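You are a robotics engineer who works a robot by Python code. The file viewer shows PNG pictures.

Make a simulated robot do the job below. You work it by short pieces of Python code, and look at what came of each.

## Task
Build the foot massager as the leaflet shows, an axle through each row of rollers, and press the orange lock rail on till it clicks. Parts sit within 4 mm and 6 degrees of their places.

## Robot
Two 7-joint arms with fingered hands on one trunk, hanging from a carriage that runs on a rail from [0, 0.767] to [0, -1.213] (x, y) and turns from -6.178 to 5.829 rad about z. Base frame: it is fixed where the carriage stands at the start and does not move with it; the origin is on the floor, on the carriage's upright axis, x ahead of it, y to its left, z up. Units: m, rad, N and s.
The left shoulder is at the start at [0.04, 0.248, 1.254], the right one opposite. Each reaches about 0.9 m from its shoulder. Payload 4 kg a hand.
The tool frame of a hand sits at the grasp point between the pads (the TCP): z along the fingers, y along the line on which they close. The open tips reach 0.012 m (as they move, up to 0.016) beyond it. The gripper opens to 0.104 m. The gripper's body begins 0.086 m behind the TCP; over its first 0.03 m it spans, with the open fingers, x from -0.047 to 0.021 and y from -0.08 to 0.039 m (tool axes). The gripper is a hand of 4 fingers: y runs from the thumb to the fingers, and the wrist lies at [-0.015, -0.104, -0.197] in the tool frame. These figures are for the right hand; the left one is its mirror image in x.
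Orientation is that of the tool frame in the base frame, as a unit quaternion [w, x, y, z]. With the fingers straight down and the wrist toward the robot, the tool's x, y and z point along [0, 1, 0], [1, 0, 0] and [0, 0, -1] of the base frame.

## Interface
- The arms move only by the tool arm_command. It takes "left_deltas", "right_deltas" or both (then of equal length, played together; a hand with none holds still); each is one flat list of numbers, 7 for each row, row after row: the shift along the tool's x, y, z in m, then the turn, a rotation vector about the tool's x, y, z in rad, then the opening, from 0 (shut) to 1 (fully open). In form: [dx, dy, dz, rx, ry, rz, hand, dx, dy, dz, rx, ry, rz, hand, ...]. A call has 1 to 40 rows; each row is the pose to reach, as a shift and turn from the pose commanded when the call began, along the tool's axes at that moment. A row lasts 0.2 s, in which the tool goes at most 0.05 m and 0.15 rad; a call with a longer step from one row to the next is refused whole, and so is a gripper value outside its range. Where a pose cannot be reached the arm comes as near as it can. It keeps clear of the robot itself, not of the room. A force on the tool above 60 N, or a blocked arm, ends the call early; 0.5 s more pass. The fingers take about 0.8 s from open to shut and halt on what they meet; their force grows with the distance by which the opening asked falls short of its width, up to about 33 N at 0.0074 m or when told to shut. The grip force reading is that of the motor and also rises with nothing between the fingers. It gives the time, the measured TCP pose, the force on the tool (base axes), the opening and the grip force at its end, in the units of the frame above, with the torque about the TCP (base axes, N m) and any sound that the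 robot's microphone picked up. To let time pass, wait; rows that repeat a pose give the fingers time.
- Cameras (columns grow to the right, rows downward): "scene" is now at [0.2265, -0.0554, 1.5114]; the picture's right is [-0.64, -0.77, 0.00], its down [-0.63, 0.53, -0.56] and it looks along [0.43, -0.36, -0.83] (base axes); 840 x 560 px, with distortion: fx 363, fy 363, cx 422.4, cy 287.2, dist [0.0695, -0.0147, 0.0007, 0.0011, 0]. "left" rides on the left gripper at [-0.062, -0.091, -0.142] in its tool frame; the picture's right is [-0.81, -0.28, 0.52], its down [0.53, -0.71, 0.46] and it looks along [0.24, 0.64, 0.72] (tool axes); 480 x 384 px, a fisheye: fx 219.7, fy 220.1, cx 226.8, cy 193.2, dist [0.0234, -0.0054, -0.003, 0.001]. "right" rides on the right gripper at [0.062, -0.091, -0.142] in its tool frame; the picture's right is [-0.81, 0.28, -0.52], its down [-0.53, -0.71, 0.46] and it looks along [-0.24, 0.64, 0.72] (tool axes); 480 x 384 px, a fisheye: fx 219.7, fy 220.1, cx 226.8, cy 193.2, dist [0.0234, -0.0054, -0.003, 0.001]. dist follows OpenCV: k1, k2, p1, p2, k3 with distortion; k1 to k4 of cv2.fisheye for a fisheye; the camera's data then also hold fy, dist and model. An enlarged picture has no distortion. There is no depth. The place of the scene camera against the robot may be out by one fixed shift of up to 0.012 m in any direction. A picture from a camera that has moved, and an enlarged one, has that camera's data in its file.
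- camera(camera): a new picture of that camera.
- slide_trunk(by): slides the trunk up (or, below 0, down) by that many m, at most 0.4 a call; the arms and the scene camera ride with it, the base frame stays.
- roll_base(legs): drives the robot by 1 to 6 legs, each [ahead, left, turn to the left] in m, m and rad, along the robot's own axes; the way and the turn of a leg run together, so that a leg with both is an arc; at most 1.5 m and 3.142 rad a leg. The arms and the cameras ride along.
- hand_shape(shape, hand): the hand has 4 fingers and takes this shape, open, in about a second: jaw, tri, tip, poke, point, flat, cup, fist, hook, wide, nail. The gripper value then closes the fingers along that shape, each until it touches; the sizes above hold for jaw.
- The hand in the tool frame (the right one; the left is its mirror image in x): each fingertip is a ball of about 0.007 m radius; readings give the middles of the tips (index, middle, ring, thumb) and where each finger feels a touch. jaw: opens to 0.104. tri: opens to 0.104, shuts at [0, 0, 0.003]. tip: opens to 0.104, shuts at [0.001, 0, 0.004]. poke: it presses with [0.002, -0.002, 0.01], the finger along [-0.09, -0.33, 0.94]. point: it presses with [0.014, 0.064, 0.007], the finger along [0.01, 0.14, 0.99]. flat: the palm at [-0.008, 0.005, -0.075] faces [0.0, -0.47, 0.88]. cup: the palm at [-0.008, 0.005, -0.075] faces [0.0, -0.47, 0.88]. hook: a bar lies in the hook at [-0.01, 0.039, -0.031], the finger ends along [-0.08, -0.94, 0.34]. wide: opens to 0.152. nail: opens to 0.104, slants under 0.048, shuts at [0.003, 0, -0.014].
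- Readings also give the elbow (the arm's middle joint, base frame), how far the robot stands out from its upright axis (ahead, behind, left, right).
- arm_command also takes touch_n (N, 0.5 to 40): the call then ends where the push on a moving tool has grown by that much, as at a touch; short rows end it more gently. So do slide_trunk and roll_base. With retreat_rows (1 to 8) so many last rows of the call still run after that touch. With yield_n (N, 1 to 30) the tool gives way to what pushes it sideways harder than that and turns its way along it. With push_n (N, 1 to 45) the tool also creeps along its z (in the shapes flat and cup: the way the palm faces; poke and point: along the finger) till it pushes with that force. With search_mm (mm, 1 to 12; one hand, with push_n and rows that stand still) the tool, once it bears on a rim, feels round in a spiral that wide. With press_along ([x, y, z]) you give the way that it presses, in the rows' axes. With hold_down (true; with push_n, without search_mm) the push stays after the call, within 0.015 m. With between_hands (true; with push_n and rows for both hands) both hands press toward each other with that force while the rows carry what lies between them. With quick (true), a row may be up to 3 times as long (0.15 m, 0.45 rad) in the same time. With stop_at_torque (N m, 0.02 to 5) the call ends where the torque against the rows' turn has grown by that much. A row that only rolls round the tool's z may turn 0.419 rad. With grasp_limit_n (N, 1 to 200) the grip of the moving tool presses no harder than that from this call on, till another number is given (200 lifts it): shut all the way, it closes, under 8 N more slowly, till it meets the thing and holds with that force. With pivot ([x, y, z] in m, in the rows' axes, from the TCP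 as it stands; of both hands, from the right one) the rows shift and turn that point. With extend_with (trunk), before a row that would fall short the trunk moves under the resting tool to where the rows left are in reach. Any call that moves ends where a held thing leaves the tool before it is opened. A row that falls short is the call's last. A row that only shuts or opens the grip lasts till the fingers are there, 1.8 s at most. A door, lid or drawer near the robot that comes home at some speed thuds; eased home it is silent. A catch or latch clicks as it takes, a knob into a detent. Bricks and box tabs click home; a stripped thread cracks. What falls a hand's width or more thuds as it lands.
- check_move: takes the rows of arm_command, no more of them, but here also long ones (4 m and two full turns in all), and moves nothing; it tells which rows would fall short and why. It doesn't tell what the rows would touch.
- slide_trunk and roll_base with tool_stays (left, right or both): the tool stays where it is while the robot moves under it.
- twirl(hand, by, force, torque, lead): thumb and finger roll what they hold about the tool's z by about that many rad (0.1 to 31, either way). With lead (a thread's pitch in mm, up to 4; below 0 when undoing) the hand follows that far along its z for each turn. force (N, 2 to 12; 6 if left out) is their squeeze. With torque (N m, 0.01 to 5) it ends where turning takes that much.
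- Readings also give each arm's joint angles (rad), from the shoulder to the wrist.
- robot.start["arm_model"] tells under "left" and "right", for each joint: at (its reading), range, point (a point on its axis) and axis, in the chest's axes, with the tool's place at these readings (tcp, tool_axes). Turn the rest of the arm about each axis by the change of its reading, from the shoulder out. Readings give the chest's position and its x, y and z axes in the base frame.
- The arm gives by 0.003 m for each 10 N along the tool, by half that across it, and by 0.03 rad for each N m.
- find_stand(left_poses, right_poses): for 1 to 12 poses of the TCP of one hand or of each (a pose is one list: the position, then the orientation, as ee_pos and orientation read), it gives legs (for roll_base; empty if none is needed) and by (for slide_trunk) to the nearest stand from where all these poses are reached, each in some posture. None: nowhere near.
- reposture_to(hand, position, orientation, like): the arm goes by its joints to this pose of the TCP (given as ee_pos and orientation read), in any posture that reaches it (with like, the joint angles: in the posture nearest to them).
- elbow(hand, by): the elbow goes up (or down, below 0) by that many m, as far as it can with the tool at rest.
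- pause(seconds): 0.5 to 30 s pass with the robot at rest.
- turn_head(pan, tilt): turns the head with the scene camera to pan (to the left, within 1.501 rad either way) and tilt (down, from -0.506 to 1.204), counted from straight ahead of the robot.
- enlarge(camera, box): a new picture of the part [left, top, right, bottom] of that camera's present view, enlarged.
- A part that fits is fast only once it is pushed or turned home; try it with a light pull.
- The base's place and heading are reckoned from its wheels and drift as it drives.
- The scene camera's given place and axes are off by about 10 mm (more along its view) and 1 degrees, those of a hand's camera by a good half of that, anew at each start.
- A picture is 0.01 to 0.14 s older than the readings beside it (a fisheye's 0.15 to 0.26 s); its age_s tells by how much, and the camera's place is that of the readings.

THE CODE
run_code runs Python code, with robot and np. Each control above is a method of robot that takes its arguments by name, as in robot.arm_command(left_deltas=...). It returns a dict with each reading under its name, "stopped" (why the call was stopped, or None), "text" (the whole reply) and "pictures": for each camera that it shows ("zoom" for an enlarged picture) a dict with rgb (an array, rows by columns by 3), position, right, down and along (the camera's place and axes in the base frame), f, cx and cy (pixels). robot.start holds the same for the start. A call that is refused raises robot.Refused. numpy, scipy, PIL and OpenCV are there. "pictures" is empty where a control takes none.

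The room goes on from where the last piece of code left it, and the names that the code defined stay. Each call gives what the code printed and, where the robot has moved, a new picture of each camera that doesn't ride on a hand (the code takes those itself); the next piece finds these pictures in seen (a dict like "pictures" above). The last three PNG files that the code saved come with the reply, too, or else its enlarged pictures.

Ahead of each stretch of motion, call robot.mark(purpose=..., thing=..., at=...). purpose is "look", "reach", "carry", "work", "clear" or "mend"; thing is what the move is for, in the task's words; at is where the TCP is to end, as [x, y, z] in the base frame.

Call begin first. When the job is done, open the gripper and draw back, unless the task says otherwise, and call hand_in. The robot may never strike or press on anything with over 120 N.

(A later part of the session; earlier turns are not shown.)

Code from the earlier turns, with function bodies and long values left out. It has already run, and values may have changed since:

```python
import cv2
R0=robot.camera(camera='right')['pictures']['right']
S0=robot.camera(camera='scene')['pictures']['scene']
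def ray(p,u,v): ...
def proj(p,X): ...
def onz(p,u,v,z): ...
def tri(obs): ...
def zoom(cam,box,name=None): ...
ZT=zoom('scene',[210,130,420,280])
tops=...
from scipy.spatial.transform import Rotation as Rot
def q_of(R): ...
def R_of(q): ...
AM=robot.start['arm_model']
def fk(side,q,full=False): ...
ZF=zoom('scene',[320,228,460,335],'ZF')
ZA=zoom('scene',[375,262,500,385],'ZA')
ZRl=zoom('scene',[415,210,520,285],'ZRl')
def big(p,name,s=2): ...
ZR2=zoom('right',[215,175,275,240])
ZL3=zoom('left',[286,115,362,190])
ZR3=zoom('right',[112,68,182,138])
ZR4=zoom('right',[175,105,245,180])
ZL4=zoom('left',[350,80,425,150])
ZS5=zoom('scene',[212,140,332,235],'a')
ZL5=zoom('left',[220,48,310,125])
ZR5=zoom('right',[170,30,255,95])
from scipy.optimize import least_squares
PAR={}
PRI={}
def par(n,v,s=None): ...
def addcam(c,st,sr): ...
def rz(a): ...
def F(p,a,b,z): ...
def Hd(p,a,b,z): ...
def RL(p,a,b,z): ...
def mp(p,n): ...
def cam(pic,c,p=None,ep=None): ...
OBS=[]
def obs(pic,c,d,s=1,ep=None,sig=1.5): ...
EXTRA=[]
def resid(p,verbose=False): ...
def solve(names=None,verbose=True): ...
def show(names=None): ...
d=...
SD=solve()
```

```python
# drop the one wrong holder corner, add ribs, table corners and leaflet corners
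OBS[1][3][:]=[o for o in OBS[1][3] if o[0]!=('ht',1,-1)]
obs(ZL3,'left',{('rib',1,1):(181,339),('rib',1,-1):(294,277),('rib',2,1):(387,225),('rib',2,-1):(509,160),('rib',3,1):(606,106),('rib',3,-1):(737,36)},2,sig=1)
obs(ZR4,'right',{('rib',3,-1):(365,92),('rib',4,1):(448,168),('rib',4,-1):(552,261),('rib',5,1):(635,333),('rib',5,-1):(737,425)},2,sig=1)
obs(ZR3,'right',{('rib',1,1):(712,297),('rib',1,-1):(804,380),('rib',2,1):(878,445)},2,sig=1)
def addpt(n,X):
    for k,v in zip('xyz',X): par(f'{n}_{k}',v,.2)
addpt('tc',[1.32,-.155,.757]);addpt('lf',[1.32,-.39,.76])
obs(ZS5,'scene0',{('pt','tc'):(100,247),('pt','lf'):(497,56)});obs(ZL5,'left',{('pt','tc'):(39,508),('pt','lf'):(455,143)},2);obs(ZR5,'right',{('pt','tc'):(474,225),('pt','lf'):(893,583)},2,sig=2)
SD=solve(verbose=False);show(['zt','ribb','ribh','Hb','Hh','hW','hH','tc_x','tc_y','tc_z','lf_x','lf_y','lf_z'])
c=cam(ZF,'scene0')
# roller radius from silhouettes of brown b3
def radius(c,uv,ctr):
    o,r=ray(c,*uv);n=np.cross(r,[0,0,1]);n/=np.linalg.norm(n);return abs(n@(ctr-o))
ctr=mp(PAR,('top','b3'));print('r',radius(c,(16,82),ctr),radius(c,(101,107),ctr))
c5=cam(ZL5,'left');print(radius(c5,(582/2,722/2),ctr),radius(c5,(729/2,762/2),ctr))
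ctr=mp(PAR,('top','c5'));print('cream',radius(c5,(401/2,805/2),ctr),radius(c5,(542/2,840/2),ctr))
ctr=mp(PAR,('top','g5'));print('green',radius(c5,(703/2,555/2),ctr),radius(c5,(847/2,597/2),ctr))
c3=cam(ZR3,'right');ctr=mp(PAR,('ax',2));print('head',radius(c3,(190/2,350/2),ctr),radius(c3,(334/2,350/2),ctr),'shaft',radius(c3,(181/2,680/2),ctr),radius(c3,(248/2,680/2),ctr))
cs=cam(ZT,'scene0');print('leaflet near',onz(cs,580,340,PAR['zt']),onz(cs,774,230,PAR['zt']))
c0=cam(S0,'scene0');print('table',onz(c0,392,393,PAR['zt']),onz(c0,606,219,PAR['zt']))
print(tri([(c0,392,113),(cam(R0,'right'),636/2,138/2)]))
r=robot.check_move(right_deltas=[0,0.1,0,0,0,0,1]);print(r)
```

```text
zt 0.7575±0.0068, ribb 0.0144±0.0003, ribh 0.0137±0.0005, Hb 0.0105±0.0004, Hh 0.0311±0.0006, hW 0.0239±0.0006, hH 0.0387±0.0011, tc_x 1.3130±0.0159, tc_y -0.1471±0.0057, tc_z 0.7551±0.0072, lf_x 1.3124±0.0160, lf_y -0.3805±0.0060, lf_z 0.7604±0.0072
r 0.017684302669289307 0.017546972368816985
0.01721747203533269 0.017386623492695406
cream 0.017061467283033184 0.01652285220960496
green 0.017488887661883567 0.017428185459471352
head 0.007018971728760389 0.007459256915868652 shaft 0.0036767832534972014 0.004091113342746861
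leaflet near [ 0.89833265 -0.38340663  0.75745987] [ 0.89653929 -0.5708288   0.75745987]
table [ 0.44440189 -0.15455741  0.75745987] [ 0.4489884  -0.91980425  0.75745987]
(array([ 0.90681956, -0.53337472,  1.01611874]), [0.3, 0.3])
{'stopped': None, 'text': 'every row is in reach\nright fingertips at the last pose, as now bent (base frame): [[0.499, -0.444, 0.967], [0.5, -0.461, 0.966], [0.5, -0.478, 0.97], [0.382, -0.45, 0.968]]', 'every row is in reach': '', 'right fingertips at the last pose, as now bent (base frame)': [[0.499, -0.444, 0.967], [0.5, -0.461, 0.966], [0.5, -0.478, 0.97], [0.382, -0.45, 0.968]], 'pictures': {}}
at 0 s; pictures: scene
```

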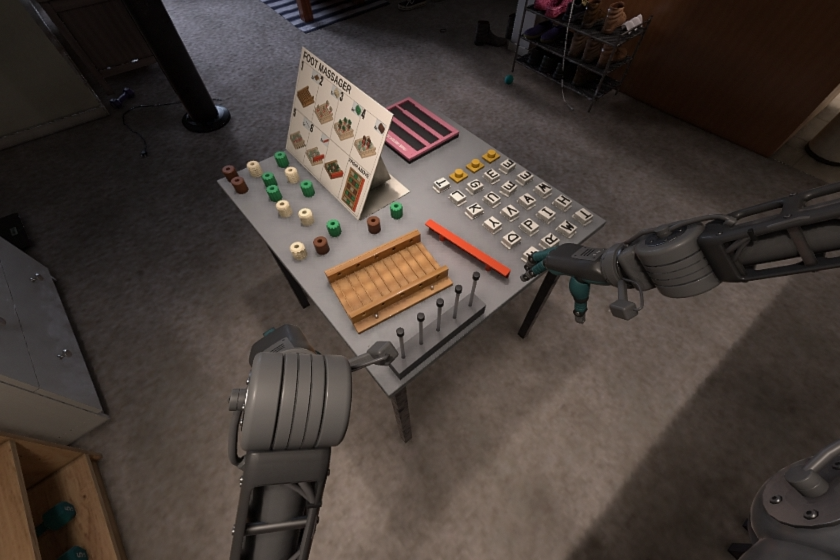

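```python
def rot_err(R,Rt): return Rot.from_matrix(Rt@R.T).as_rotvec()
def rodr(a,t):
    K=np.array([[0,-a[2],a[1]],[a[2],0,-a[0]],[-a[1],a[0],0]]);return np.eye(3)+np.sin(t)*K+(1-np.cos(t))*K@K
AMn={s:dict(ax=[np.array(a)/np.linalg.norm(a) for a in AM[s]['axis']],pt=[np.array(p) for p in AM[s]['point']],at=AM[s]['at'],tcp=np.array(AM[s]['tcp']),Rt=np.array(AM[s]['tool_axes']).T,rg=np.array(AM[s]['range'])) for s in AM}
def fk(side,q):
    m=AMn[side];R=np.eye(3);t=np.zeros(3);P=[];A=[]
    for i in range(7):
        a=m['ax'][i];p=m['pt'][i];P.append(R@p+t);A.append(R@a)
        Ri=rodr(a,q[i]-m['at'][i]);t=R@(p-Ri@p)+t;R=R@Ri
    return R@m['tcp']+t,R@m['Rt'],np.array(P),np.array(A)
def ik(side,p,R,q0,it=60,center=0.0):
    rg=AMn[side]['rg'];q=np.array(q0,float);mid=rg.mean(1);hw=(rg[:,1]-rg[:,0])/2
    for k in range(it):
        t,Rt,P,A=fk(side,q);e=np.r_[p-t,0.3*rot_err(Rt,R)]
        J=np.r_[np.cross(A,t-P).T,0.3*A.T]
        if np.linalg.norm(e)<2e-4 and (center==0 or k>it-10):break
        free=np.ones(7,bool)
        for _ in range(3):
            Jf=J*free;Ji=Jf.T@np.linalg.inv(Jf@Jf.T+1e-4*np.eye(6));dq=Ji@e
            if center: dq+=free*((np.eye(7)-Ji@Jf)@(-center*((q-mid)/hw)**7))
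            hit=((q<=rg[:,0]+1e-6)&(dq<0))|((q>=rg[:,1]-1e-6)&(dq>0))
            if not (hit&free).any():break
            free&=~hit
        dq*=min(1,0.4/max(1e-9,np.abs(dq).max()));q=np.clip(q+dq,rg[:,0],rg[:,1])
    t,Rt,P,A=fk(side,q)
    return q,np.linalg.norm(p-t)+0.3*np.linalg.norm(rot_err(Rt,R)),P
def margin(side,q):
    rg=AMn[side]['rg'];m=np.minimum(q-rg[:,0],rg[:,1]-q);m[3]=rg[3,1]-q[3];return m.min()
def tochest(st,p,R):
    y,th,z=st;Rz=rz(th);return Rz.T@(np.array(p)-[0,y,z]),Rz.T@R
def fromchest(st,P): y,th,z=st;return P@rz(th).T+[0,y,z]
D=np.pi/180
def hand(yaw,pitch,side='left',flip=False):
    # fingers point along yaw, pitched down by pitch (deg); closing axis level; index side up unless flip
    z=rz(yaw*D)@np.array([np.cos(pitch*D),0,-np.sin(pitch*D)])
    y=rz(yaw*D)@np.array([0,1.,0])*(1 if side=='left' else -1)*(-1 if flip else 1)
    return np.stack([np.cross(y,z),y,z],1)
rng=np.random.default_rng(0)
def sols(side,st,p,R,n=25):
    pc,Rc=tochest(st,p,R);rg=AMn[side]['rg'];out=[]
    for k in range(n):
        q,e,P=ik(side,pc,Rc,rng.uniform(rg[:,0],rg[:,1]))
        if e<1e-3: out.append((round(margin(side,q),2),q.round(2),fromchest(st,P[3]).round(2)))
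    out.sort(key=lambda o:-o[0]);return out
st=(-0.15,-75*D,1.08)
for name,p,R in [('pick c5',[.896,-.193,.778],hand(-20,40)),('pick g4',[1.087,-.333,.778],hand(-30,40)),('pick g6',[.848,-.48,.778],hand(-30,40)),
  ('place1',[.736,-.228,.787],hand(-8.8,130)),('place5',[.625,-.42,.787],hand(-8.8,130)),('place1 rev',[.736,-.228,.787],hand(171.2,130)),('place5 rev',[.625,-.42,.787],hand(171.2,130)),
  ('rail end',[.43,-.56,.787],hand(8,25)),('rail end2',[.63,-.535,.787],hand(0,25)),('rake',[1.1,-.1,.81],hand(-30,33))]:
    s=sols('left',st,p,R);print(name,len(s))
    for o in s[:4]:print('   ',*o)
```

```text
pick c5 17
    0.55 [ 1.23  0.15  1.84  1.63  2.21  0.37 -2.36] [ 0.4  -0.39  0.97]
    0.53 [ 1.16  0.13  1.79  1.63  2.18  0.43 -2.27] [ 0.39 -0.39  0.95]
    0.52 [ 0.47  0.16  1.26  1.63  2.34  0.94 -1.63] [ 0.37 -0.25  0.8 ]
    0.51 [ 0.76  0.1   1.48  1.63 -0.92 -0.73  1.28] [ 0.37 -0.32  0.85]
pick g4 0
pick g6 22
    0.73 [ 0.48  0.33  0.46  1.29 -0.81 -1.28  2.13] [ 0.41 -0.25  0.82]
    0.63 [ 0.54  0.23  0.59  1.29 -0.94 -1.2   2.05] [ 0.38 -0.28  0.82]
    0.61 [ 0.55  0.21  0.62  1.29 -0.97 -1.18  2.04] [ 0.38 -0.28  0.83]
    0.49 [ 0.65  0.09  0.8   1.29 -1.14 -1.06  1.96] [ 0.35 -0.32  0.84]
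place1 17
    0.27 [ 1.72  0.63  2.3   0.87  0.16  1.67 -1.77] [ 0.52 -0.31  1.1 ]
    0.26 [ 1.5   0.51  1.96  0.87 -2.53 -1.75  1.18] [ 0.5  -0.34  1.05]
    0.25 [ 1.49  0.5   1.94  0.87 -2.51 -1.75  1.17] [ 0.5  -0.34  1.05]
    0.19 [ 1.37  0.47  1.77  0.87  0.84  1.82 -2.05] [ 0.49 -0.34  1.02]
place5 10
    0.11 [ 1.63  0.25  2.23  0.83  0.51  1.9  -1.56] [ 0.43 -0.4   1.08]
    0.07 [ 1.7   0.3   2.39  0.83 -2.79 -1.86  1.65] [ 0.44 -0.39  1.1 ]
    0.0 [ 1.74  0.88 -2.52  0.83  2.28 -2.    2.21] [ 0.54 -0.28  1.09]
    0.0 [ 1.46  0.16  1.85  0.83  0.87  2.01 -1.71] [ 0.41 -0.41  1.04]
place1 rev 18
    0.47 [-0.68  0.41  1.15  2.03 -1.97  1.05  1.8 ] [0.36 0.08 0.85]
    0.38 [-0.78  0.45  1.13  2.03  1.21 -0.98 -1.31] [0.36 0.1  0.87]
    0.31 [ 0.17  0.14  1.4   2.03 -2.47  1.7   1.32] [ 0.34 -0.16  0.77]
    0.31 [ 0.16  0.14  1.4   2.03  0.67 -1.7  -1.82] [ 0.34 -0.16  0.77]
place5 rev 19
    0.28 [ 0.06  2.03 -0.78  2.23 -0.03 -0.57  1.17] [ 0.54 -0.06  1.21]
    0.28 [ 1.02  1.87 -1.53  2.23  0.29 -0.62  0.54] [0.54 0.01 1.12]
    0.28 [ 0.1   2.02 -0.81  2.23 -0.01 -0.57  1.13] [ 0.54 -0.06  1.2 ]
    0.28 [ 1.72  1.92 -2.11  2.23  0.43 -0.69  0.21] [0.53 0.04 1.05]
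rail end 4
    0.01 [ 1.67  0.1  -2.55  1.11 -1.22  1.99  1.05] [ 0.35 -0.44  1.09]
    0.01 [ 1.67  0.09 -2.56  1.11 -1.22  1.99  1.04] [ 0.35 -0.44  1.09]
    0.0 [ 1.66  0.11 -2.53  1.11  1.9  -2.01 -2.09] [ 0.35 -0.43  1.08]
    0.0 [ 1.66  0.11 -2.53  1.11 -1.24  2.01  1.05] [ 0.35 -0.43  1.08]
rail end2 12
    0.24 [ 0.61 -0.16  0.4   1.19  1.54  1.74 -0.37] [ 0.27 -0.34  0.83]
    0.24 [ 0.6  -0.13  0.35  1.19  1.59  1.77 -0.37] [ 0.27 -0.33  0.83]
    0.19 [ 0.59 -0.09  0.28  1.19 -1.48 -1.81  2.77] [ 0.28 -0.33  0.83]
    0.14 [ 0.57 -0.02  0.19  1.19 -1.39 -1.87  2.78] [ 0.3  -0.32  0.82]
rake 14
    1.23 [ 0.53  0.98  1.34  0.49 -0.55 -0.42  1.44] [ 0.55 -0.13  0.95]
    1.2 [ 0.22  1.06  0.89  0.49 -0.16 -0.48  1.81] [ 0.55 -0.09  0.95]
    1.14 [ 0.59  0.97  1.43  0.49 -0.63 -0.4   1.37] [ 0.55 -0.14  0.95]
    0.78 [-0.07  1.23  0.33  0.49  0.28 -0.47  2.23] [ 0.55 -0.07  0.98]
at 0 s; pictures: none, as the robot has not moved
```

```python
robot.mark(purpose='reach',thing='orange lock rail',at=[0.618,-0.532,0.787])
r=robot.hand_shape(shape='tri',hand='right');print(r['text'])
r=robot.hand_shape(shape='tip',hand='left');print(r['text'])
LAST=r
a=robot.camera(camera='left')['pictures']['left'];big(a,'a')
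b=zoom('scene',[500,215,680,340],'b')
c=robot.camera(camera='right')['pictures']['right'];big(c,'c')
cz=cam(ZRl,'scene0')
for n,uv in dict(D=(671,242),Y=(531,113),K=(399,22),H=(821,365)).items(): print(n,onz(cz,*uv,PAR['zt']).round(3))
```

```text
clock: 0.9
left_ee_pos: [0.4578, -0.0439, 1.0392]
left_orientation: [0.0, 0.707, 0.707, 0.0]
left_wrist_force: [0.5, 0.6, 0.0]
left_torque: [0.01, -0.01, 0.0]
left_width: 0.1037
left_finger_force: 0.1
left_shape: jaw
left_fingertips: [[-0.0059, 0.0576, 0.0029], [0.0101, 0.0594, 0.0047], [0.0272, 0.0605, -0.0005], [0.0004, -0.0583, 0.0022]]
left_joint angles: [0.539, -0.122, -0.775, 1.995, -0.176, -1.998, 0.696]
left_elbow: [0.2223, 0.1895, 0.9931]
right_ee_pos: [0.3412, -0.4504, 0.9689]
right_orientation: [0.001, 0.707, 0.707, -0.001]
right_wrist_force: [-0.2, 0.7, -0.5]
right_torque: [0.0, -0.01, 0.0]
right_width: 0.1018
right_finger_force: 0.0
right_shape: tri
right_fingertips: [[0.0092, 0.058, 0.0033], [-0.0092, 0.0591, 0.0042], [-0.0248, -0.0069, -0.05], [-0.0004, -0.0587, 0.0018]]
right_joint angles: [0.19, 2.265, -0.923, 2.393, 0.311, -0.218, 1.665]
right_elbow: [0.0191, -0.5129, 1.4425]
trunk travel left (down, up): [-0.456, 0.307]
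robot x, y, heading: [-0.0007, -0.0009, -0.002]
stands out: [0.534, 0.094, 0.311, 0.588]
chest position: [-0.0002, 0.0017, 1.254]
chest axes: [[1.0, 0.0, 0.0], [0.0, 1.0, 0.0], [0.0, 0.0, 1.0]]
head pan, tilt: [-0.695, 0.972]
clock: 1.8
left_ee_pos: [0.4577, -0.0439, 1.0392]
left_orientation: [0.0, 0.707, 0.707, 0.0]
left_wrist_force: [0.9, -0.3, 0.1]
left_torque: [0.0, -0.02, 0.05]
left_width: 0.1033
left_finger_force: 0.1
left_shape: tip
left_fingertips: [[0.0005, 0.0578, 0.0031], [0.0093, -0.004, -0.0416], [0.0253, -0.0084, -0.0521], [0.0004, -0.0583, 0.0022]]
left_joint angles: [0.539, -0.122, -0.775, 1.995, -0.176, -1.998, 0.696]
left_elbow: [0.2223, 0.1895, 0.9931]
right_ee_pos: [0.3412, -0.4503, 0.9688]
right_orientation: [0.001, 0.707, 0.707, -0.001]
right_wrist_force: [-0.5, -0.8, -0.2]
right_torque: [0.02, -0.01, 0.01]
right_width: 0.1018
right_finger_force: 0.1
right_shape: tri
right_fingertips: [[0.0092, 0.058, 0.0033], [-0.0092, 0.0591, 0.0042], [-0.0248, -0.0079, -0.0545], [-0.0003, -0.0599, 0.002]]
right_joint angles: [0.19, 2.265, -0.923, 2.393, 0.311, -0.218, 1.665]
right_elbow: [0.0191, -0.5129, 1.4425]
trunk travel left (down, up): [-0.456, 0.307]
robot x, y, heading: [-0.0007, -0.0009, -0.002]
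stands out: [0.525, 0.094, 0.311, 0.588]
chest position: [-0.0002, 0.0017, 1.254]
chest axes: [[1.0, 0.0, 0.0], [0.0, 1.0, 0.0], [0.0, 0.0, 1.0]]
head pan, tilt: [-0.695, 0.972]
D [ 0.581 -0.636  0.757]
Y [ 0.659 -0.642  0.757]
K [ 0.726 -0.637  0.757]
H [ 0.508 -0.635  0.757]
at 2 s; pictures: scene, a.png, b.png, c.png
```

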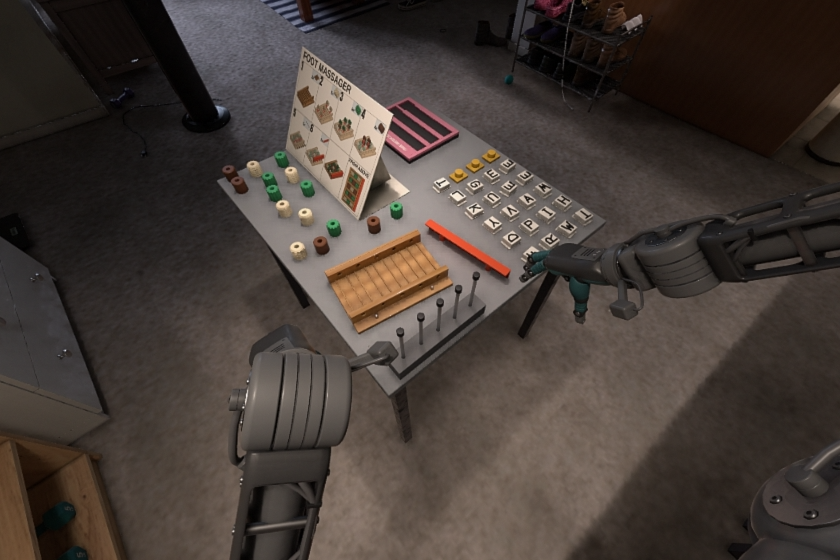

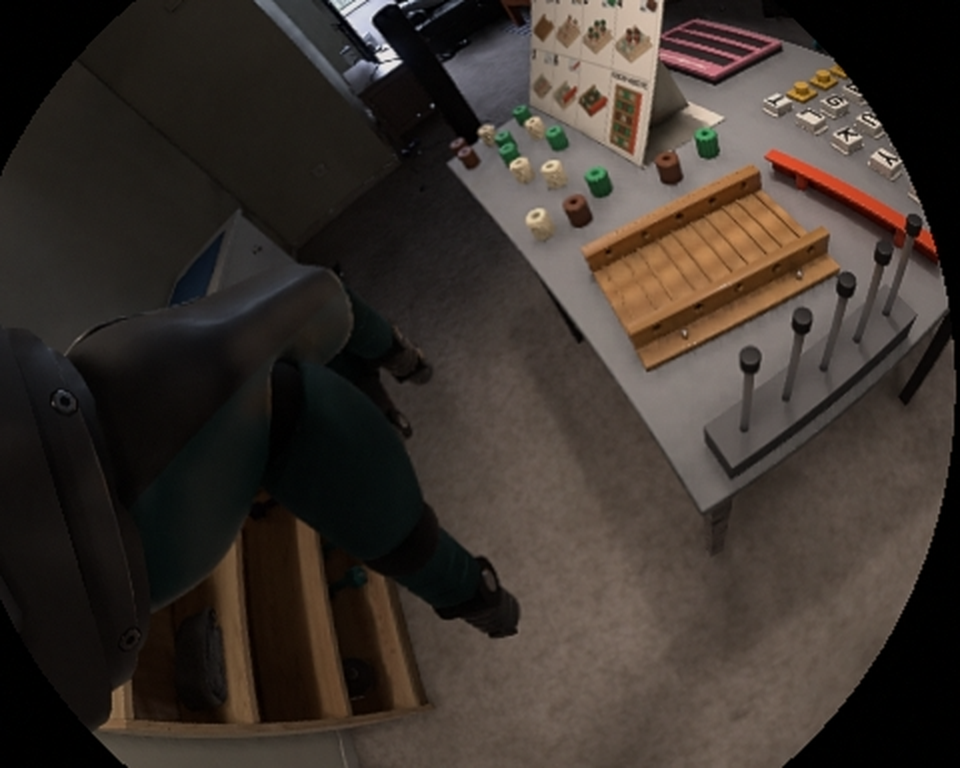

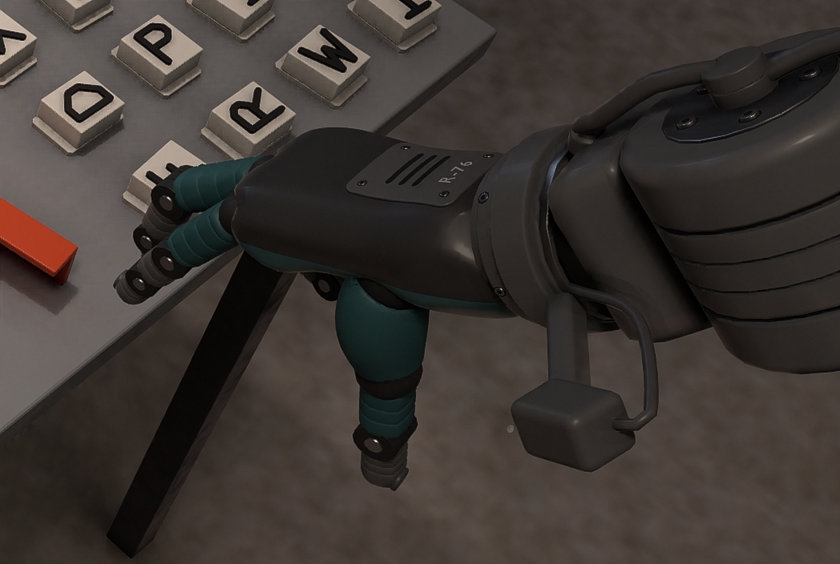

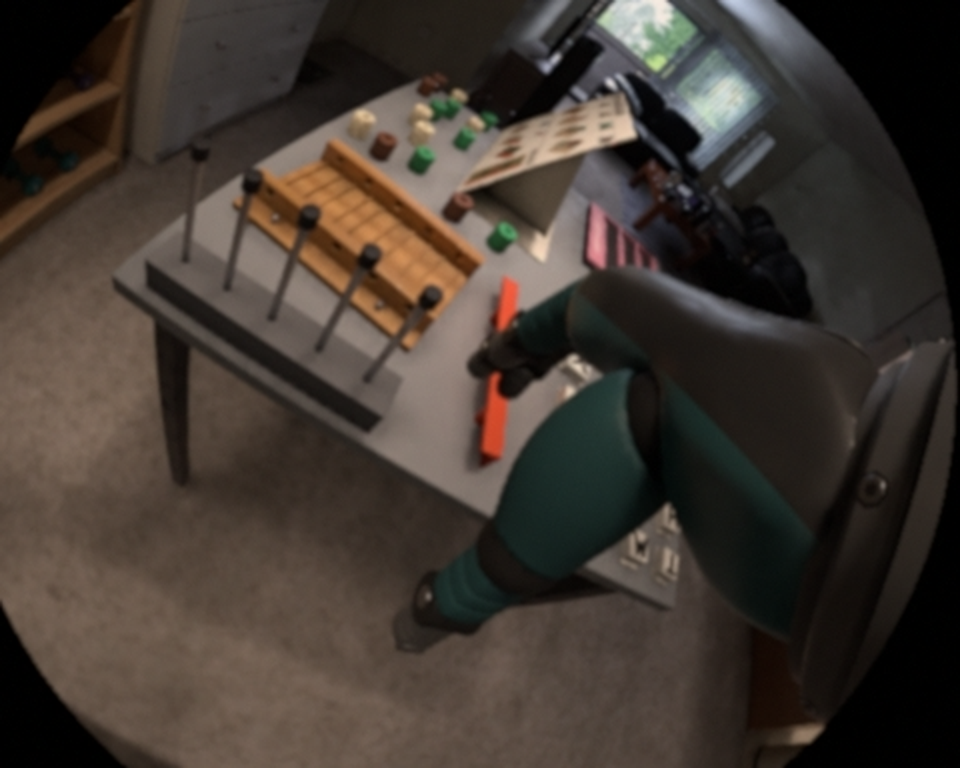

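```python
from scipy.spatial.transform import Slerp
from scipy.ndimage import gaussian_filter1d
CMD={s:(np.array(robot.start[s+'_ee_pos'],float),R_of([0,.70710678,.70710678,0])) for s in ('left','right')}
OPEN={'left':1.0,'right':1.0}
def meas(side,r=None):
    r=r or LAST; return np.array(r[side+'_ee_pos'],float),R_of(r[side+'_orientation'])
def path(side,wps,v=0.035,w=0.13,blend=1.0,ease=2,start=None,minrows=1):
    # wps: (pos,R,open[,speed factor]); returns list of (pos,R,open)
    p0,R0=start[:2] if start else CMD[side];o0=start[2] if start and len(start)>2 else OPEN[side]
    Ps=[np.array(p0,float)];Rs=[R0];Os=[o0];S=[0]
    for wp in wps:
        p=np.array(wp[0],float) if wp[0] is not None else Ps[-1];R=wp[1] if wp[1] is not None else Rs[-1];o=wp[2] if len(wp)>2 and wp[2] is not None else Os[-1]
        k=wp[3] if len(wp)>3 else 1
        S.append(S[-1]+max(np.linalg.norm(p-Ps[-1])/v/k,np.linalg.norm(rot_err(Rs[-1],R))/w/k,1e-3));Ps.append(p);Rs.append(R);Os.append(o)
    S=np.array(S);n=20;pad=int(4*n*max(blend,.1))
    s=np.clip(np.arange(-pad,int(S[-1]*n)+pad+2)/n,0,S[-1])
    P=np.stack([np.interp(s,S,np.array(Ps)[:,i]) for i in range(3)],1);Q=Slerp(S,Rot.from_matrix(Rs))(s).as_quat();O=np.interp(s,S,Os)
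    for i in range(1,len(Q)):
        if Q[i]@Q[i-1]<0:Q[i]*=-1
    sg=max(blend*n*0.6,1)
    P=gaussian_filter1d(P,sg,axis=0,mode='nearest');Q=gaussian_filter1d(Q,sg,axis=0,mode='nearest')
    a=pad-1.2*sg;b=pad+S[-1]*n+1.2*sg;N=max(minrows,int(np.ceil((b-a)/n)))
    out=[]
    for i in range(1,N+1):
        j=int(round(a+(b-a)*i/N));out.append((P[j],Rot.from_quat(Q[j]).as_matrix(),float(O[j])))
    out[-1]=(Ps[-1],Rs[-1],Os[-1]);return out
def rows(side,poses,start=None):
    p0,R0=start or CMD[side];fl=[];prev=np.zeros(3)
    for p,R,o in poses:
        rv=Rot.from_matrix(R0.T@R).as_rotvec();n=np.linalg.norm(rv)
        if n>1e-6:
            alt=rv*(1-2*np.pi/n)
            if np.linalg.norm(alt-prev)<np.linalg.norm(rv-prev):rv=alt
        prev=rv;fl+=[*(R0.T@(p-p0)),*rv,float(np.clip(o,0,1))]
    return [float(x) for x in fl]
def brief(side,r=None):
    r=r or LAST;p,R=meas(side,r);pc,Rc=CMD[side]
    print(f"t{r['clock']} stop={r['stopped']} pos={p.round(4)} err={((p-pc)*1000).round(1)} rerr={(rot_err(Rc,R)/D).round(1)} F={r[side+'_wrist_force']} w={r[side+'_width']} g={r[side+'_finger_force']} q={r[side+'_joint angles']} el={r[side+'_elbow']} chest={r['chest position']}")
    known=('clock','left_','right_','trunk travel','robot x','stands out','chest ','head pan')
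    ex=[l for l in r['text'].split('\n') if not l.startswith(known) or 'touch' in l]
    if ex:print('   ',ex)
def chk(side,poses):
    ps=poses if len(poses)<=40 else [poses[int(i)] for i in np.linspace(0,len(poses)-1,40).round()]
    return robot.check_move(**{side+'_deltas':rows(side,ps)})['text']
def run(side,poses,quiet=False,**kw):
    global LAST
    for i in range(0,len(poses),40):
        ch=poses[i:i+40]
        LAST=robot.arm_command(**{side+'_deltas':rows(side,ch)},**kw)
        OPEN[side]=ch[-1][2];p,R=meas(side)
        if LAST['stopped'] or np.linalg.norm(p-ch[-1][0])>0.008:
            print('!! ended short',LAST['stopped'],((p-ch[-1][0])*1000).round(1));CMD[side]=(p,R);brief(side);return False
        CMD[side]=ch[-1][:2]
    if not quiet:brief(side)
    return True
def op(w): return w/0.104
zt=PAR['zt'];ryaw=PAR['ryaw']/D
Rg=hand(ryaw,90,'right');print(Rg.round(2))
pg=RL(PAR,0,0,PAR['rH']-0.003)
P1=path('right',[([.50,-.52,.985],hand(ryaw+45,90,'right'),op(.08)),([.60,-.53,.96],hand(ryaw+10,90,'right'),op(.07)),(pg+[0,0,.09],Rg,op(.06))])
P2=path('right',[(pg,Rg),(pg+[0,0,.08],Rg),(pg+[.03,0,.08],hand(ryaw+90,90,'right')),([.70,-.545,pg[2]+.08],hand(183,90,'right')),([.70,-.545,pg[2]],None)],start=P1[-1])
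print(len(P1),len(P2));print(chk('right',P1));print(chk('right',P1+P2))
```

```text
[[ 0.99  0.15  0.  ]
 [ 0.15 -0.99  0.  ]
 [ 0.   -0.   -1.  ]]
14 32
right hand would fall short: row 13, 14 (row 13: joint 1, 2 at its end (1 is at the shoulder); short by 0.018 m and 0.035 rad; another posture of the arm reaches the last pose; with extend_with the robot looks for a place from which the rows are in reach)
right fingertips at the last pose, as now bent (base frame): [[0.635, -0.588, 0.875], [0.617, -0.592, 0.874], [0.591, -0.529, 0.933], [0.608, -0.473, 0.876]]
right hand would fall short: row 11, 12, 13, 14, 15, 16, 17, 18, 19, 20, 21, 22, 23, 24, 25, 26, 27, 28, 29, 30, 31, 32, 33, 34, 35, 36, 37, 38, 39, 40 (row 11: joint 1, 2 at its end (1 is at the shoulder); short by 0.017 m and 0.035 rad; no clear posture reaches the last pose from here; with extend_with the robot looks for a place from which the rows are in reach)
right fingertips at the last pose, as now bent (base frame): [[0.688, -0.487, 0.785], [0.706, -0.485, 0.784], [0.725, -0.55, 0.843], [0.703, -0.605, 0.786]]
at 2 s; pictures: scene
```

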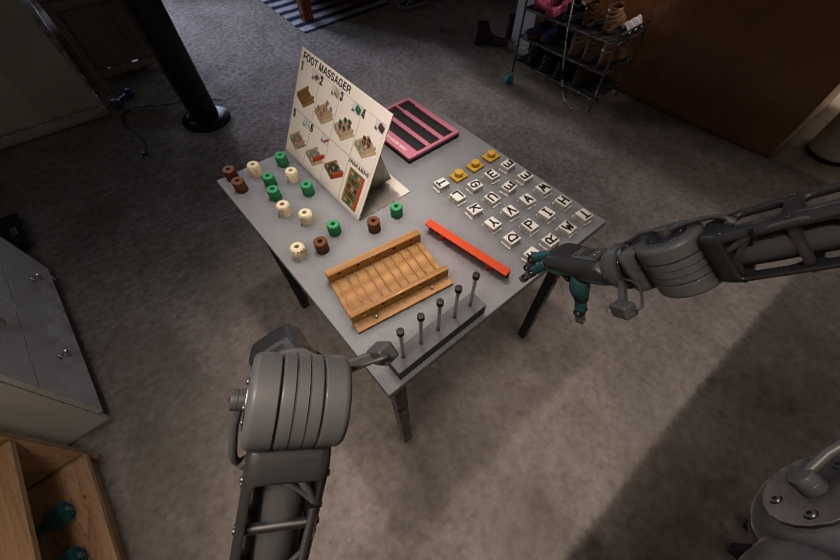

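```python
def track(side,st,poses,q0,center=0.0):
    q=np.array(q0,float);out=[]
    for p,R,*_ in poses:
        pc,Rc=tochest(st,p,R);q,e,P=ik(side,pc,Rc,q,it=30,center=center);out.append((q.copy(),e,fromchest(st,P)))
    return out
for q,e,P in track('right',(0,0,1.254),P1,LAST['right_joint angles']): print(q.round(2),round(e,4),P[3].round(2))
def segdist(a,b,X):
    d=b-a;t=np.clip((X-a)@d/(d@d),0,1);return np.linalg.norm(a+t[:,None]*d-X,axis=1).min()
def obst():
    ax=[Hd(PAR,0,(3-i)*PAR['hP'],z) for i in range(1,6) for z in (.16,.12,.08,.04)]
    lf=[np.array([x,-.383-t*.15,.757+t*.26]) for x in np.arange(.9,1.32,.03) for t in np.linspace(0,1,11)]
    return np.array(ax),np.array(lf)
AXP,LFP=obst()
def clear(P,R=None,p=None,side='left'):
    sh,el,wr=P[1],P[3],P[5];X=np.r_[AXP,LFP]
    c=min(segdist(sh,el,X)-.065,segdist(el,wr,X)-.055)
    for t in np.linspace(0,1,6):
        x=el+(wr-el)*t
        if x[0]>.39 and x[1]<-.10: c=min(c,x[2]-.055-.807)
    return c
def best(st,p,R,n=14):
    pc,Rc=tochest(st,p,R);rg=AMn['left']['rg'];b=(-9,)
    for k in range(n):
        q,e,P=ik('left',pc,Rc,rng.uniform(rg[:,0],rg[:,1]),it=40)
        if e<1e-3:
            Pw=fromchest(st,P);m=margin('left',q);c=clear(Pw);sc=min(m,c*8)
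            if sc>b[0]:b=(sc,round(m,2),round(c,3),q.round(2),Pw[3].round(2))
    return b
fy_=PAR['fyaw']/D
def slot(r,k,dz=0): return F(PAR,(k-2)*0.041,(3-r)*PAR['P'],PAR['Hb']+.018+dz)
import time;t0=time.time()
for st in [(-0.05,-70*D,1.12),(-0.2,-70*D,1.12),(-0.35,-70*D,1.12)]:
    print(st)
    for fl in (True,False):
        for name,p,R in [('c5',[.896,-.193,.778],hand(0 if fl else -30,45,flip=fl)),('far',[1.03,-.3,.778],hand(10 if fl else -30,45,flip=fl)),('g6',[.848,-.48,.778],hand(-10,45,flip=fl)),('p13',slot(1,3),hand(fy_,135,flip=fl)),('p51',slot(5,1),hand(fy_,135,flip=fl)),('p53',slot(5,3),hand(fy_,135,flip=fl))]:
            print('  ',fl,name,*best(st,p,R)[1:])
print(time.time()-t0)
```

```text
[ 0.14  2.26 -0.86  2.37  0.36 -0.25  1.69] 0.0 [ 0.03 -0.51  1.44]
[ 0.04  2.25 -0.74  2.31  0.47 -0.3   1.72] 0.0 [ 0.06 -0.51  1.44]
[-0.1   2.26 -0.58  2.23  0.61 -0.36  1.76] 0.0001 [ 0.08 -0.51  1.44]
[-0.23  2.28 -0.45  2.14  0.75 -0.41  1.79] 0.0001 [ 0.11 -0.5   1.44]
[-0.36  2.32 -0.33  2.04  0.89 -0.44  1.81] 0.0001 [ 0.14 -0.49  1.44]
[-0.48  2.37 -0.23  1.94  1.04 -0.49  1.83] 0.0001 [ 0.17 -0.48  1.44]
[-0.59  2.4  -0.14  1.85  1.16 -0.55  1.86] 0.0 [ 0.2  -0.47  1.43]
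[-0.69  2.44 -0.06  1.76  1.28 -0.62  1.89] 0.0 [ 0.22 -0.46  1.42]
[-0.79  2.48  0.02  1.65  1.4  -0.69  1.91] 0.0 [ 0.24 -0.45  1.41]
[-0.89  2.52  0.08  1.52  1.52 -0.76  1.92] 0.0 [ 0.27 -0.44  1.4 ]
[-1.    2.55  0.14  1.4   1.6  -0.81  1.94] 0.0 [ 0.28 -0.43  1.38]
[-1.13  2.57  0.2   1.29  1.63 -0.85  1.98] 0.0002 [ 0.3  -0.42  1.35]
[-1.15  2.57  0.2   1.3   1.62 -0.83  2.06] 0.025 [ 0.3  -0.42  1.34]
[-1.15  2.57  0.18  1.31  1.61 -0.82  2.1 ] 0.0403 [ 0.3  -0.42  1.34]
(-0.05, -1.2217304763960306, 1.12)
   True c5 0.89 0.244 [ 0.93  1.68 -1.57  1.38  0.05 -0.03  0.73] [0.55 0.11 1.12]
   True far
   True g6 1.38 0.066 [ 0.86  0.98 -0.9   0.91  1.12 -0.42 -0.88] [ 0.54 -0.07  1.  ]
   True p13
   True p51 0.49 0.053 [ 0.98  0.86 -0.92  0.53  2.19 -1.52 -0.79] [ 0.53 -0.11  1.01]
   True p53
   False c5 0.37 0.045 [ 1.58  0.17  2.19  1.42  0.29 -0.03 -0.97] [ 0.43 -0.27  1.11]
   False far
   False g6
   False p13
   False p51
   False p53
(-0.2, -1.2217304763960306, 1.12)
   True c5 0.81 0.129 [-0.34  0.63  1.08  1.39  1.17 -0.95 -1.71] [ 0.42 -0.01  0.88]
   True far 0.94 0.066 [ 1.    1.3  -1.62  0.51 -0.19  0.33  1.06] [ 0.57 -0.14  1.06]
   True g6 1.16 0.066 [ 0.12  1.38 -0.43  1.35  1.17 -0.27 -0.71] [ 0.56 -0.08  1.05]
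   True p13
   True p51 0.51 0.053 [ 0.15  1.17 -0.19  1.11 -0.94  1.49  2.41] [ 0.54 -0.1   0.99]
   True p53
   False c5 0.24 0.045 [ 1.84  0.56  2.33  1.6   0.3  -0.39 -1.44] [ 0.51 -0.33  1.17]
   False far 0.52 0.045 [ 1.14  1.23 -1.77  0.68 -2.35  0.75 -0.46] [ 0.57 -0.17  1.06]
   False g6 0.45 0.045 [ 1.46  0.88 -2.12  0.94 -2.15  1.47  0.05] [ 0.54 -0.28  1.08]
   False p13 0.18 0.065 [ 1.32  0.53  1.93  0.68 -2.4  -1.83  1.15] [ 0.51 -0.33  1.04]
   False p51 0.12 0.074 [ 1.56  0.26  2.36  0.76 -2.71 -1.89  1.57] [ 0.45 -0.41  1.09]
   False p53
(-0.35, -1.2217304763960306, 1.12)
   True c5 0.57 0.165 [ 0.71  1.92 -2.    1.19  1.09  0.73 -0.11] [ 0.52 -0.13  1.18]
   True far 0.7 0.053 [-0.12  1.24  0.23  0.48  2.17 -0.61 -2.1 ] [ 0.54 -0.21  1.02]
   True g6 0.77 0.066 [ 0.98  1.79 -1.67  1.53  0.8   0.11 -0.13] [ 0.54 -0.16  1.14]
   True p13
   True p51 0.49 0.053 [-0.66  1.93 -0.59  1.28  0.32  1.37  1.57] [ 0.57 -0.27  1.18]
   True p53 0.0 0.053 [1.53 0.93 2.56 0.7  1.18 1.88 1.47] [ 0.56 -0.38  1.09]
   False c5 0.34 0.045 [ 2.63  1.11  2.02  1.57  0.11 -0.56 -2.04] [ 0.56 -0.27  1.22]
   False far 0.15 0.045 [ 1.56  0.88  2.42  0.88 -0.23 -0.04 -0.96] [ 0.56 -0.39  1.1 ]
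   False g6 0.28 0.045 [ 0.93 -0.12  1.41  1.45 -1.61 -0.8   1.9 ] [ 0.33 -0.55  0.93]
   False p13 0.5 0.074 [ 1.41  0.66  2.07  0.95  0.49  1.51 -2.16] [ 0.53 -0.45  1.07]
   False p51 0.21 0.074 [ 1.24  0.04  1.71  1.31 -2.16 -1.8   0.95] [ 0.39 -0.57  1.01]
   False p53 0.18 0.048 [ 1.49  0.45  2.18  0.78 -2.68 -1.78  1.29] [ 0.5  -0.51  1.08]
6.57173752784729
at 2 s; pictures: none, as the robot has not moved
```

```python
Za=zoom('left',[150,130,290,330]);big(Za,'a')
Zb=zoom('right',[215,140,315,230]);big(Zb,'b')
c=cam(Za,'left');p,R=meas('left')
im=cv2.cvtColor(cv2.resize(Za['rgb'],None,fx=2,fy=2,interpolation=cv2.INTER_CUBIC),cv2.COLOR_RGB2BGR)
im=(255*(im/255.)**0.55).astype(np.uint8)
for t in LAST['left_fingertips']+[[0,0,0]]:
    u=proj(c,p+R@np.array(t))[0]*2+.5;d=(p+R@np.array(t)-c['position'])@c['along'];cv2.circle(im,(int(u[0]),int(u[1])),int(2*c['f']*.007/d),(0,255,255),1)
cv2.imwrite('a.png',im)
Zc=zoom('scene',[510,235,610,330]);cv2.imwrite('c.png',(255*(Zc['rgb'][...,::-1]/255.)**0.55).astype(np.uint8))
```

```text
at 2 s; pictures: b.png, a.png, c.png
```

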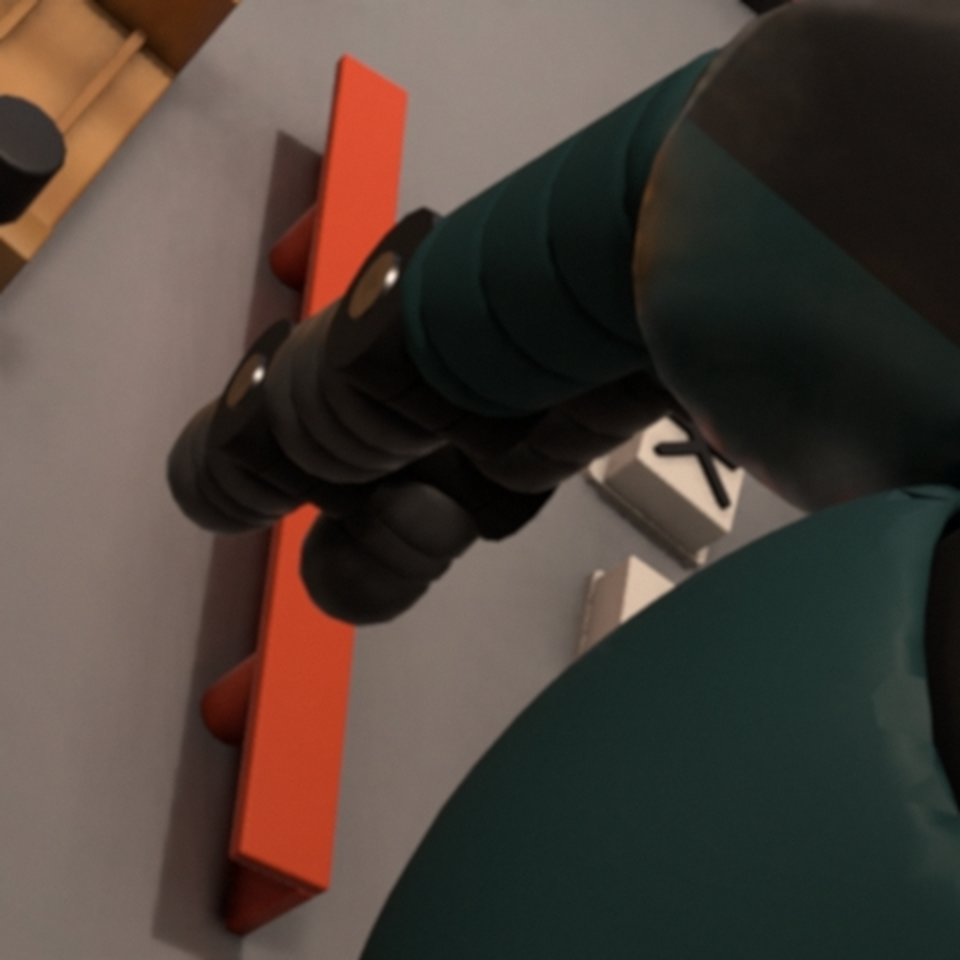

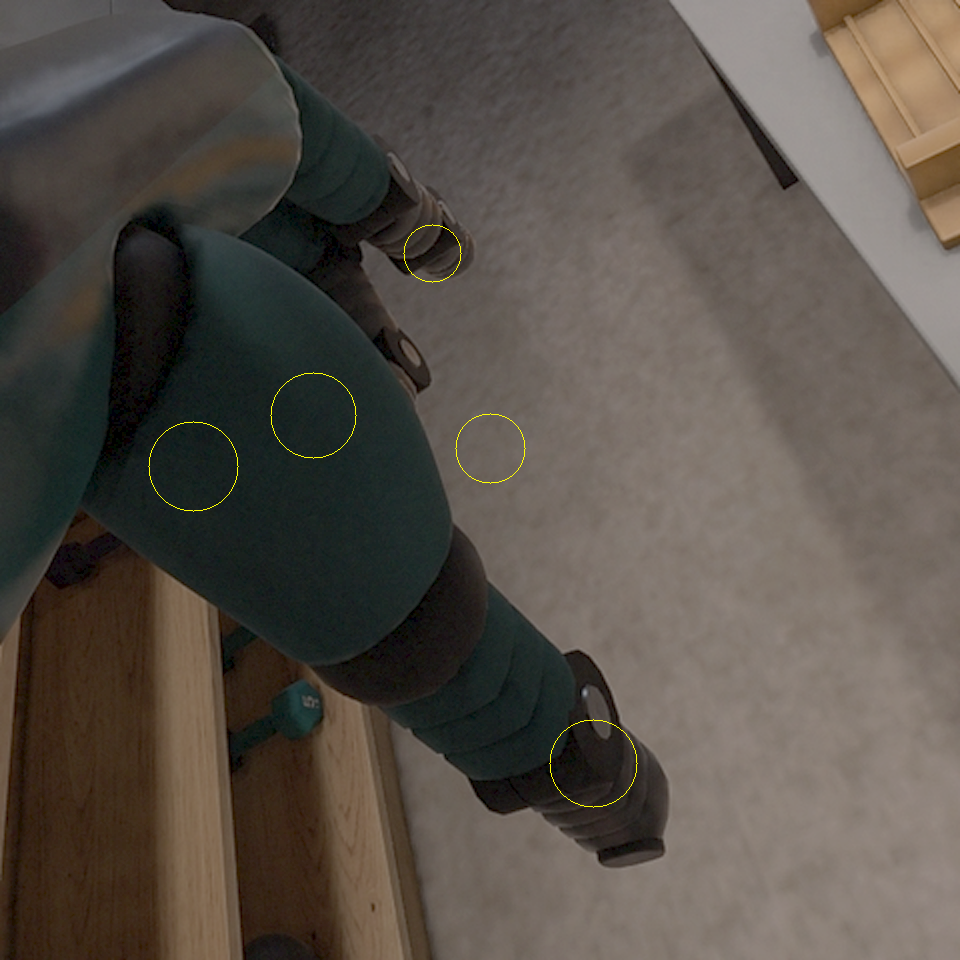

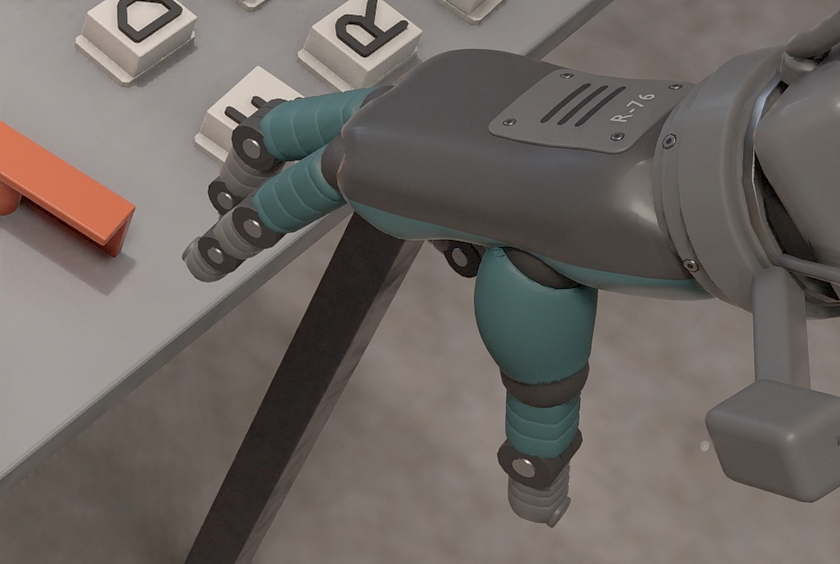

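```python
PHI=33
def cyc(pk,yaw,r,k):
    pk=np.array([*pk,PAR['zt']+.02]);Rp=hand(yaw,PHI);s=slot(r,k,.004);Rs=hand(fy_,90+PHI)
    pre=pk-0.05*Rp[:,2]+[0,0,.04]
    return [(pre,Rp),(pk,Rp),(pk+[0,0,.06],Rp),((pk+s)/2+[0,0,.10],hand((yaw+fy_)/2,45+PHI)),(s+[0,0,.06],Rs),(s,Rs),(s+[0,0,.06],Rs)]
def simseq(st,q0,wps):
    t,R,_,_=fk('left',q0);p0=fromchest(st,t[None])[0];R0=rz(st[1])@R
    ps=path('left',wps,start=(p0,R0,1),blend=.3);T=track('left',st,ps,q0)
    return T,max(e for q,e,P in T),min(margin('left',q) for q,e,P in T),min(clear(P) for q,e,P in T)
jobs=[((.896,-.193),-35,1,3),((.99,-.271),-35,5,3),((1.057,-.24),-35,5,1),((.95,-.33),-35,1,1),((.848,-.48),-40,3,2)]
t0=time.time()
for st in [(-0.2,-70*D,1.12),(-0.3,-70*D,1.12),(-0.3,-80*D,1.12),(-0.3,-60*D,1.12),(-0.3,-70*D,1.17)]:
    w0=cyc(*jobs[0]);res=[]
    for m,q,el in sols('left',st,*w0[0],n=16):
        T,e,mm,c=simseq(st,q,sum([cyc(*j) for j in jobs[:2]],[]))
        res.append((round(min(mm,c*8)-e*20,2),round(e,3),round(mm,2),round(c,3),q,el,T[-1][0].round(2)))
    res.sort(key=lambda o:-o[0]);print(st)
    for o in res[:3]:print('  ',*o)
print(time.time()-t0)
```

```text
(-0.2, -1.2217304763960306, 1.12)
   -0.17 0.009 0.0 0.015 [-0.79  0.63  0.91  1.87 -0.02 -1.01  2.36] [0.39 0.07 0.93] [ 1.69  0.76 -2.57  0.56  2.2  -2.01  2.02]
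   -4.78 0.239 0.0 0.02 [ 2.8   0.96  2.12  1.87  0.15 -0.87 -2.12] [ 0.54 -0.12  1.27] [ 1.58  0.41  2.29  0.44  0.4   1.97 -1.48]
   -11.59 0.579 0.0 0.015 [ 0.48  2.02 -1.46  1.87  0.14 -0.93 -2.63] [ 0.52 -0.    1.22] [-1.15  1.86  0.98  1.64  1.94 -2.   -3.  ]
(-0.3, -1.2217304763960306, 1.12)
   -0.35 0.0 0.16 -0.043 [ 0.8   0.26  1.83  1.83  0.02 -0.98  0.2 ] [ 0.43 -0.42  0.9 ] [ 1.4   0.17  1.63  1.03 -2.2  -1.84  1.17]
   -0.86 0.042 0.0 -0.003 [-0.57  0.35  1.2   1.83  0.14 -0.85  1.77] [ 0.33 -0.07  0.86] [-1.05  2.21  0.14  1.03  2.26 -1.82  2.06]
   -2.85 0.143 0.0 0.015 [ 1.3   2.26 -2.01  1.83 -0.01 -0.76 -3.  ] [0.44 0.01 1.16] [-1.05  2.21  0.14  1.03 -0.88  1.81 -1.08]
(-0.3, -1.3962634015954636, 1.12)
   0.03 0.0 0.03 0.015 [ 2.94  1.05  1.49  1.8  -0.26 -0.87 -1.56] [ 0.55 -0.27  1.25] [ 1.67  0.39  1.96  1.18  0.54  1.59 -1.89]
   -0.0 0.0 0.0 0.019 [ 2.2   1.    1.85  1.8  -0.22 -0.96 -1.13] [ 0.56 -0.37  1.2 ] [ 2.15  0.7   2.46  1.18 -0.25  1.52 -1.42]
   -0.0 0.0 0.0 0.015 [ 1.65  0.87  2.05  1.8  -0.15 -1.02 -0.75] [ 0.55 -0.44  1.12] [ 2.15  0.7   2.46  1.18 -0.25  1.52 -1.42]
(-0.3, -1.0471975511965976, 1.12)
   -0.0 0.0 0.0 0.015 [ 1.68  2.1  -2.12  1.82  0.06 -0.84  2.95] [0.42 0.06 1.09] [ 1.73  0.78 -2.4   0.76  2.   -2.01  2.06]
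   -0.37 0.0 0.0 -0.046 [ 0.62  0.07  1.5   1.82 -0.03 -0.91  0.54] [ 0.38 -0.35  0.86] [ 1.34  0.1   1.44  0.76 -2.   -2.01  1.28]
   -0.41 0.0 0.0 -0.052 [-0.31  0.41  0.98  1.82  0.04 -0.9   1.69] [ 0.33 -0.07  0.84] [ 1.34  0.1   1.44  0.76 -2.   -2.01  1.28]
(-0.3, -1.2217304763960306, 1.17)
   -0.0 0.0 0.0 0.015 [ 1.25  0.46  2.13  1.74  0.06 -0.93 -0.47] [ 0.49 -0.44  1.07] [ 1.78  0.45  2.5   0.95  0.07  1.58 -1.51]
   -1.16 0.058 0.0 0.025 [ 1.92  2.45 -2.23  1.74 -0.07 -0.73  2.81] [0.39 0.03 1.07] [ 1.67  1.13 -2.26  0.95  1.86 -1.95  2.16]
   -11.41 0.571 0.0 0.025 [ 0.48  1.98 -1.73  1.74 -0.15 -0.84 -2.27] [ 0.52 -0.1   1.26] [-1.15  1.5   1.    1.92  1.62 -2.   -3.  ]
6.545271396636963
at 2 s; pictures: none, as the robot has not moved
```

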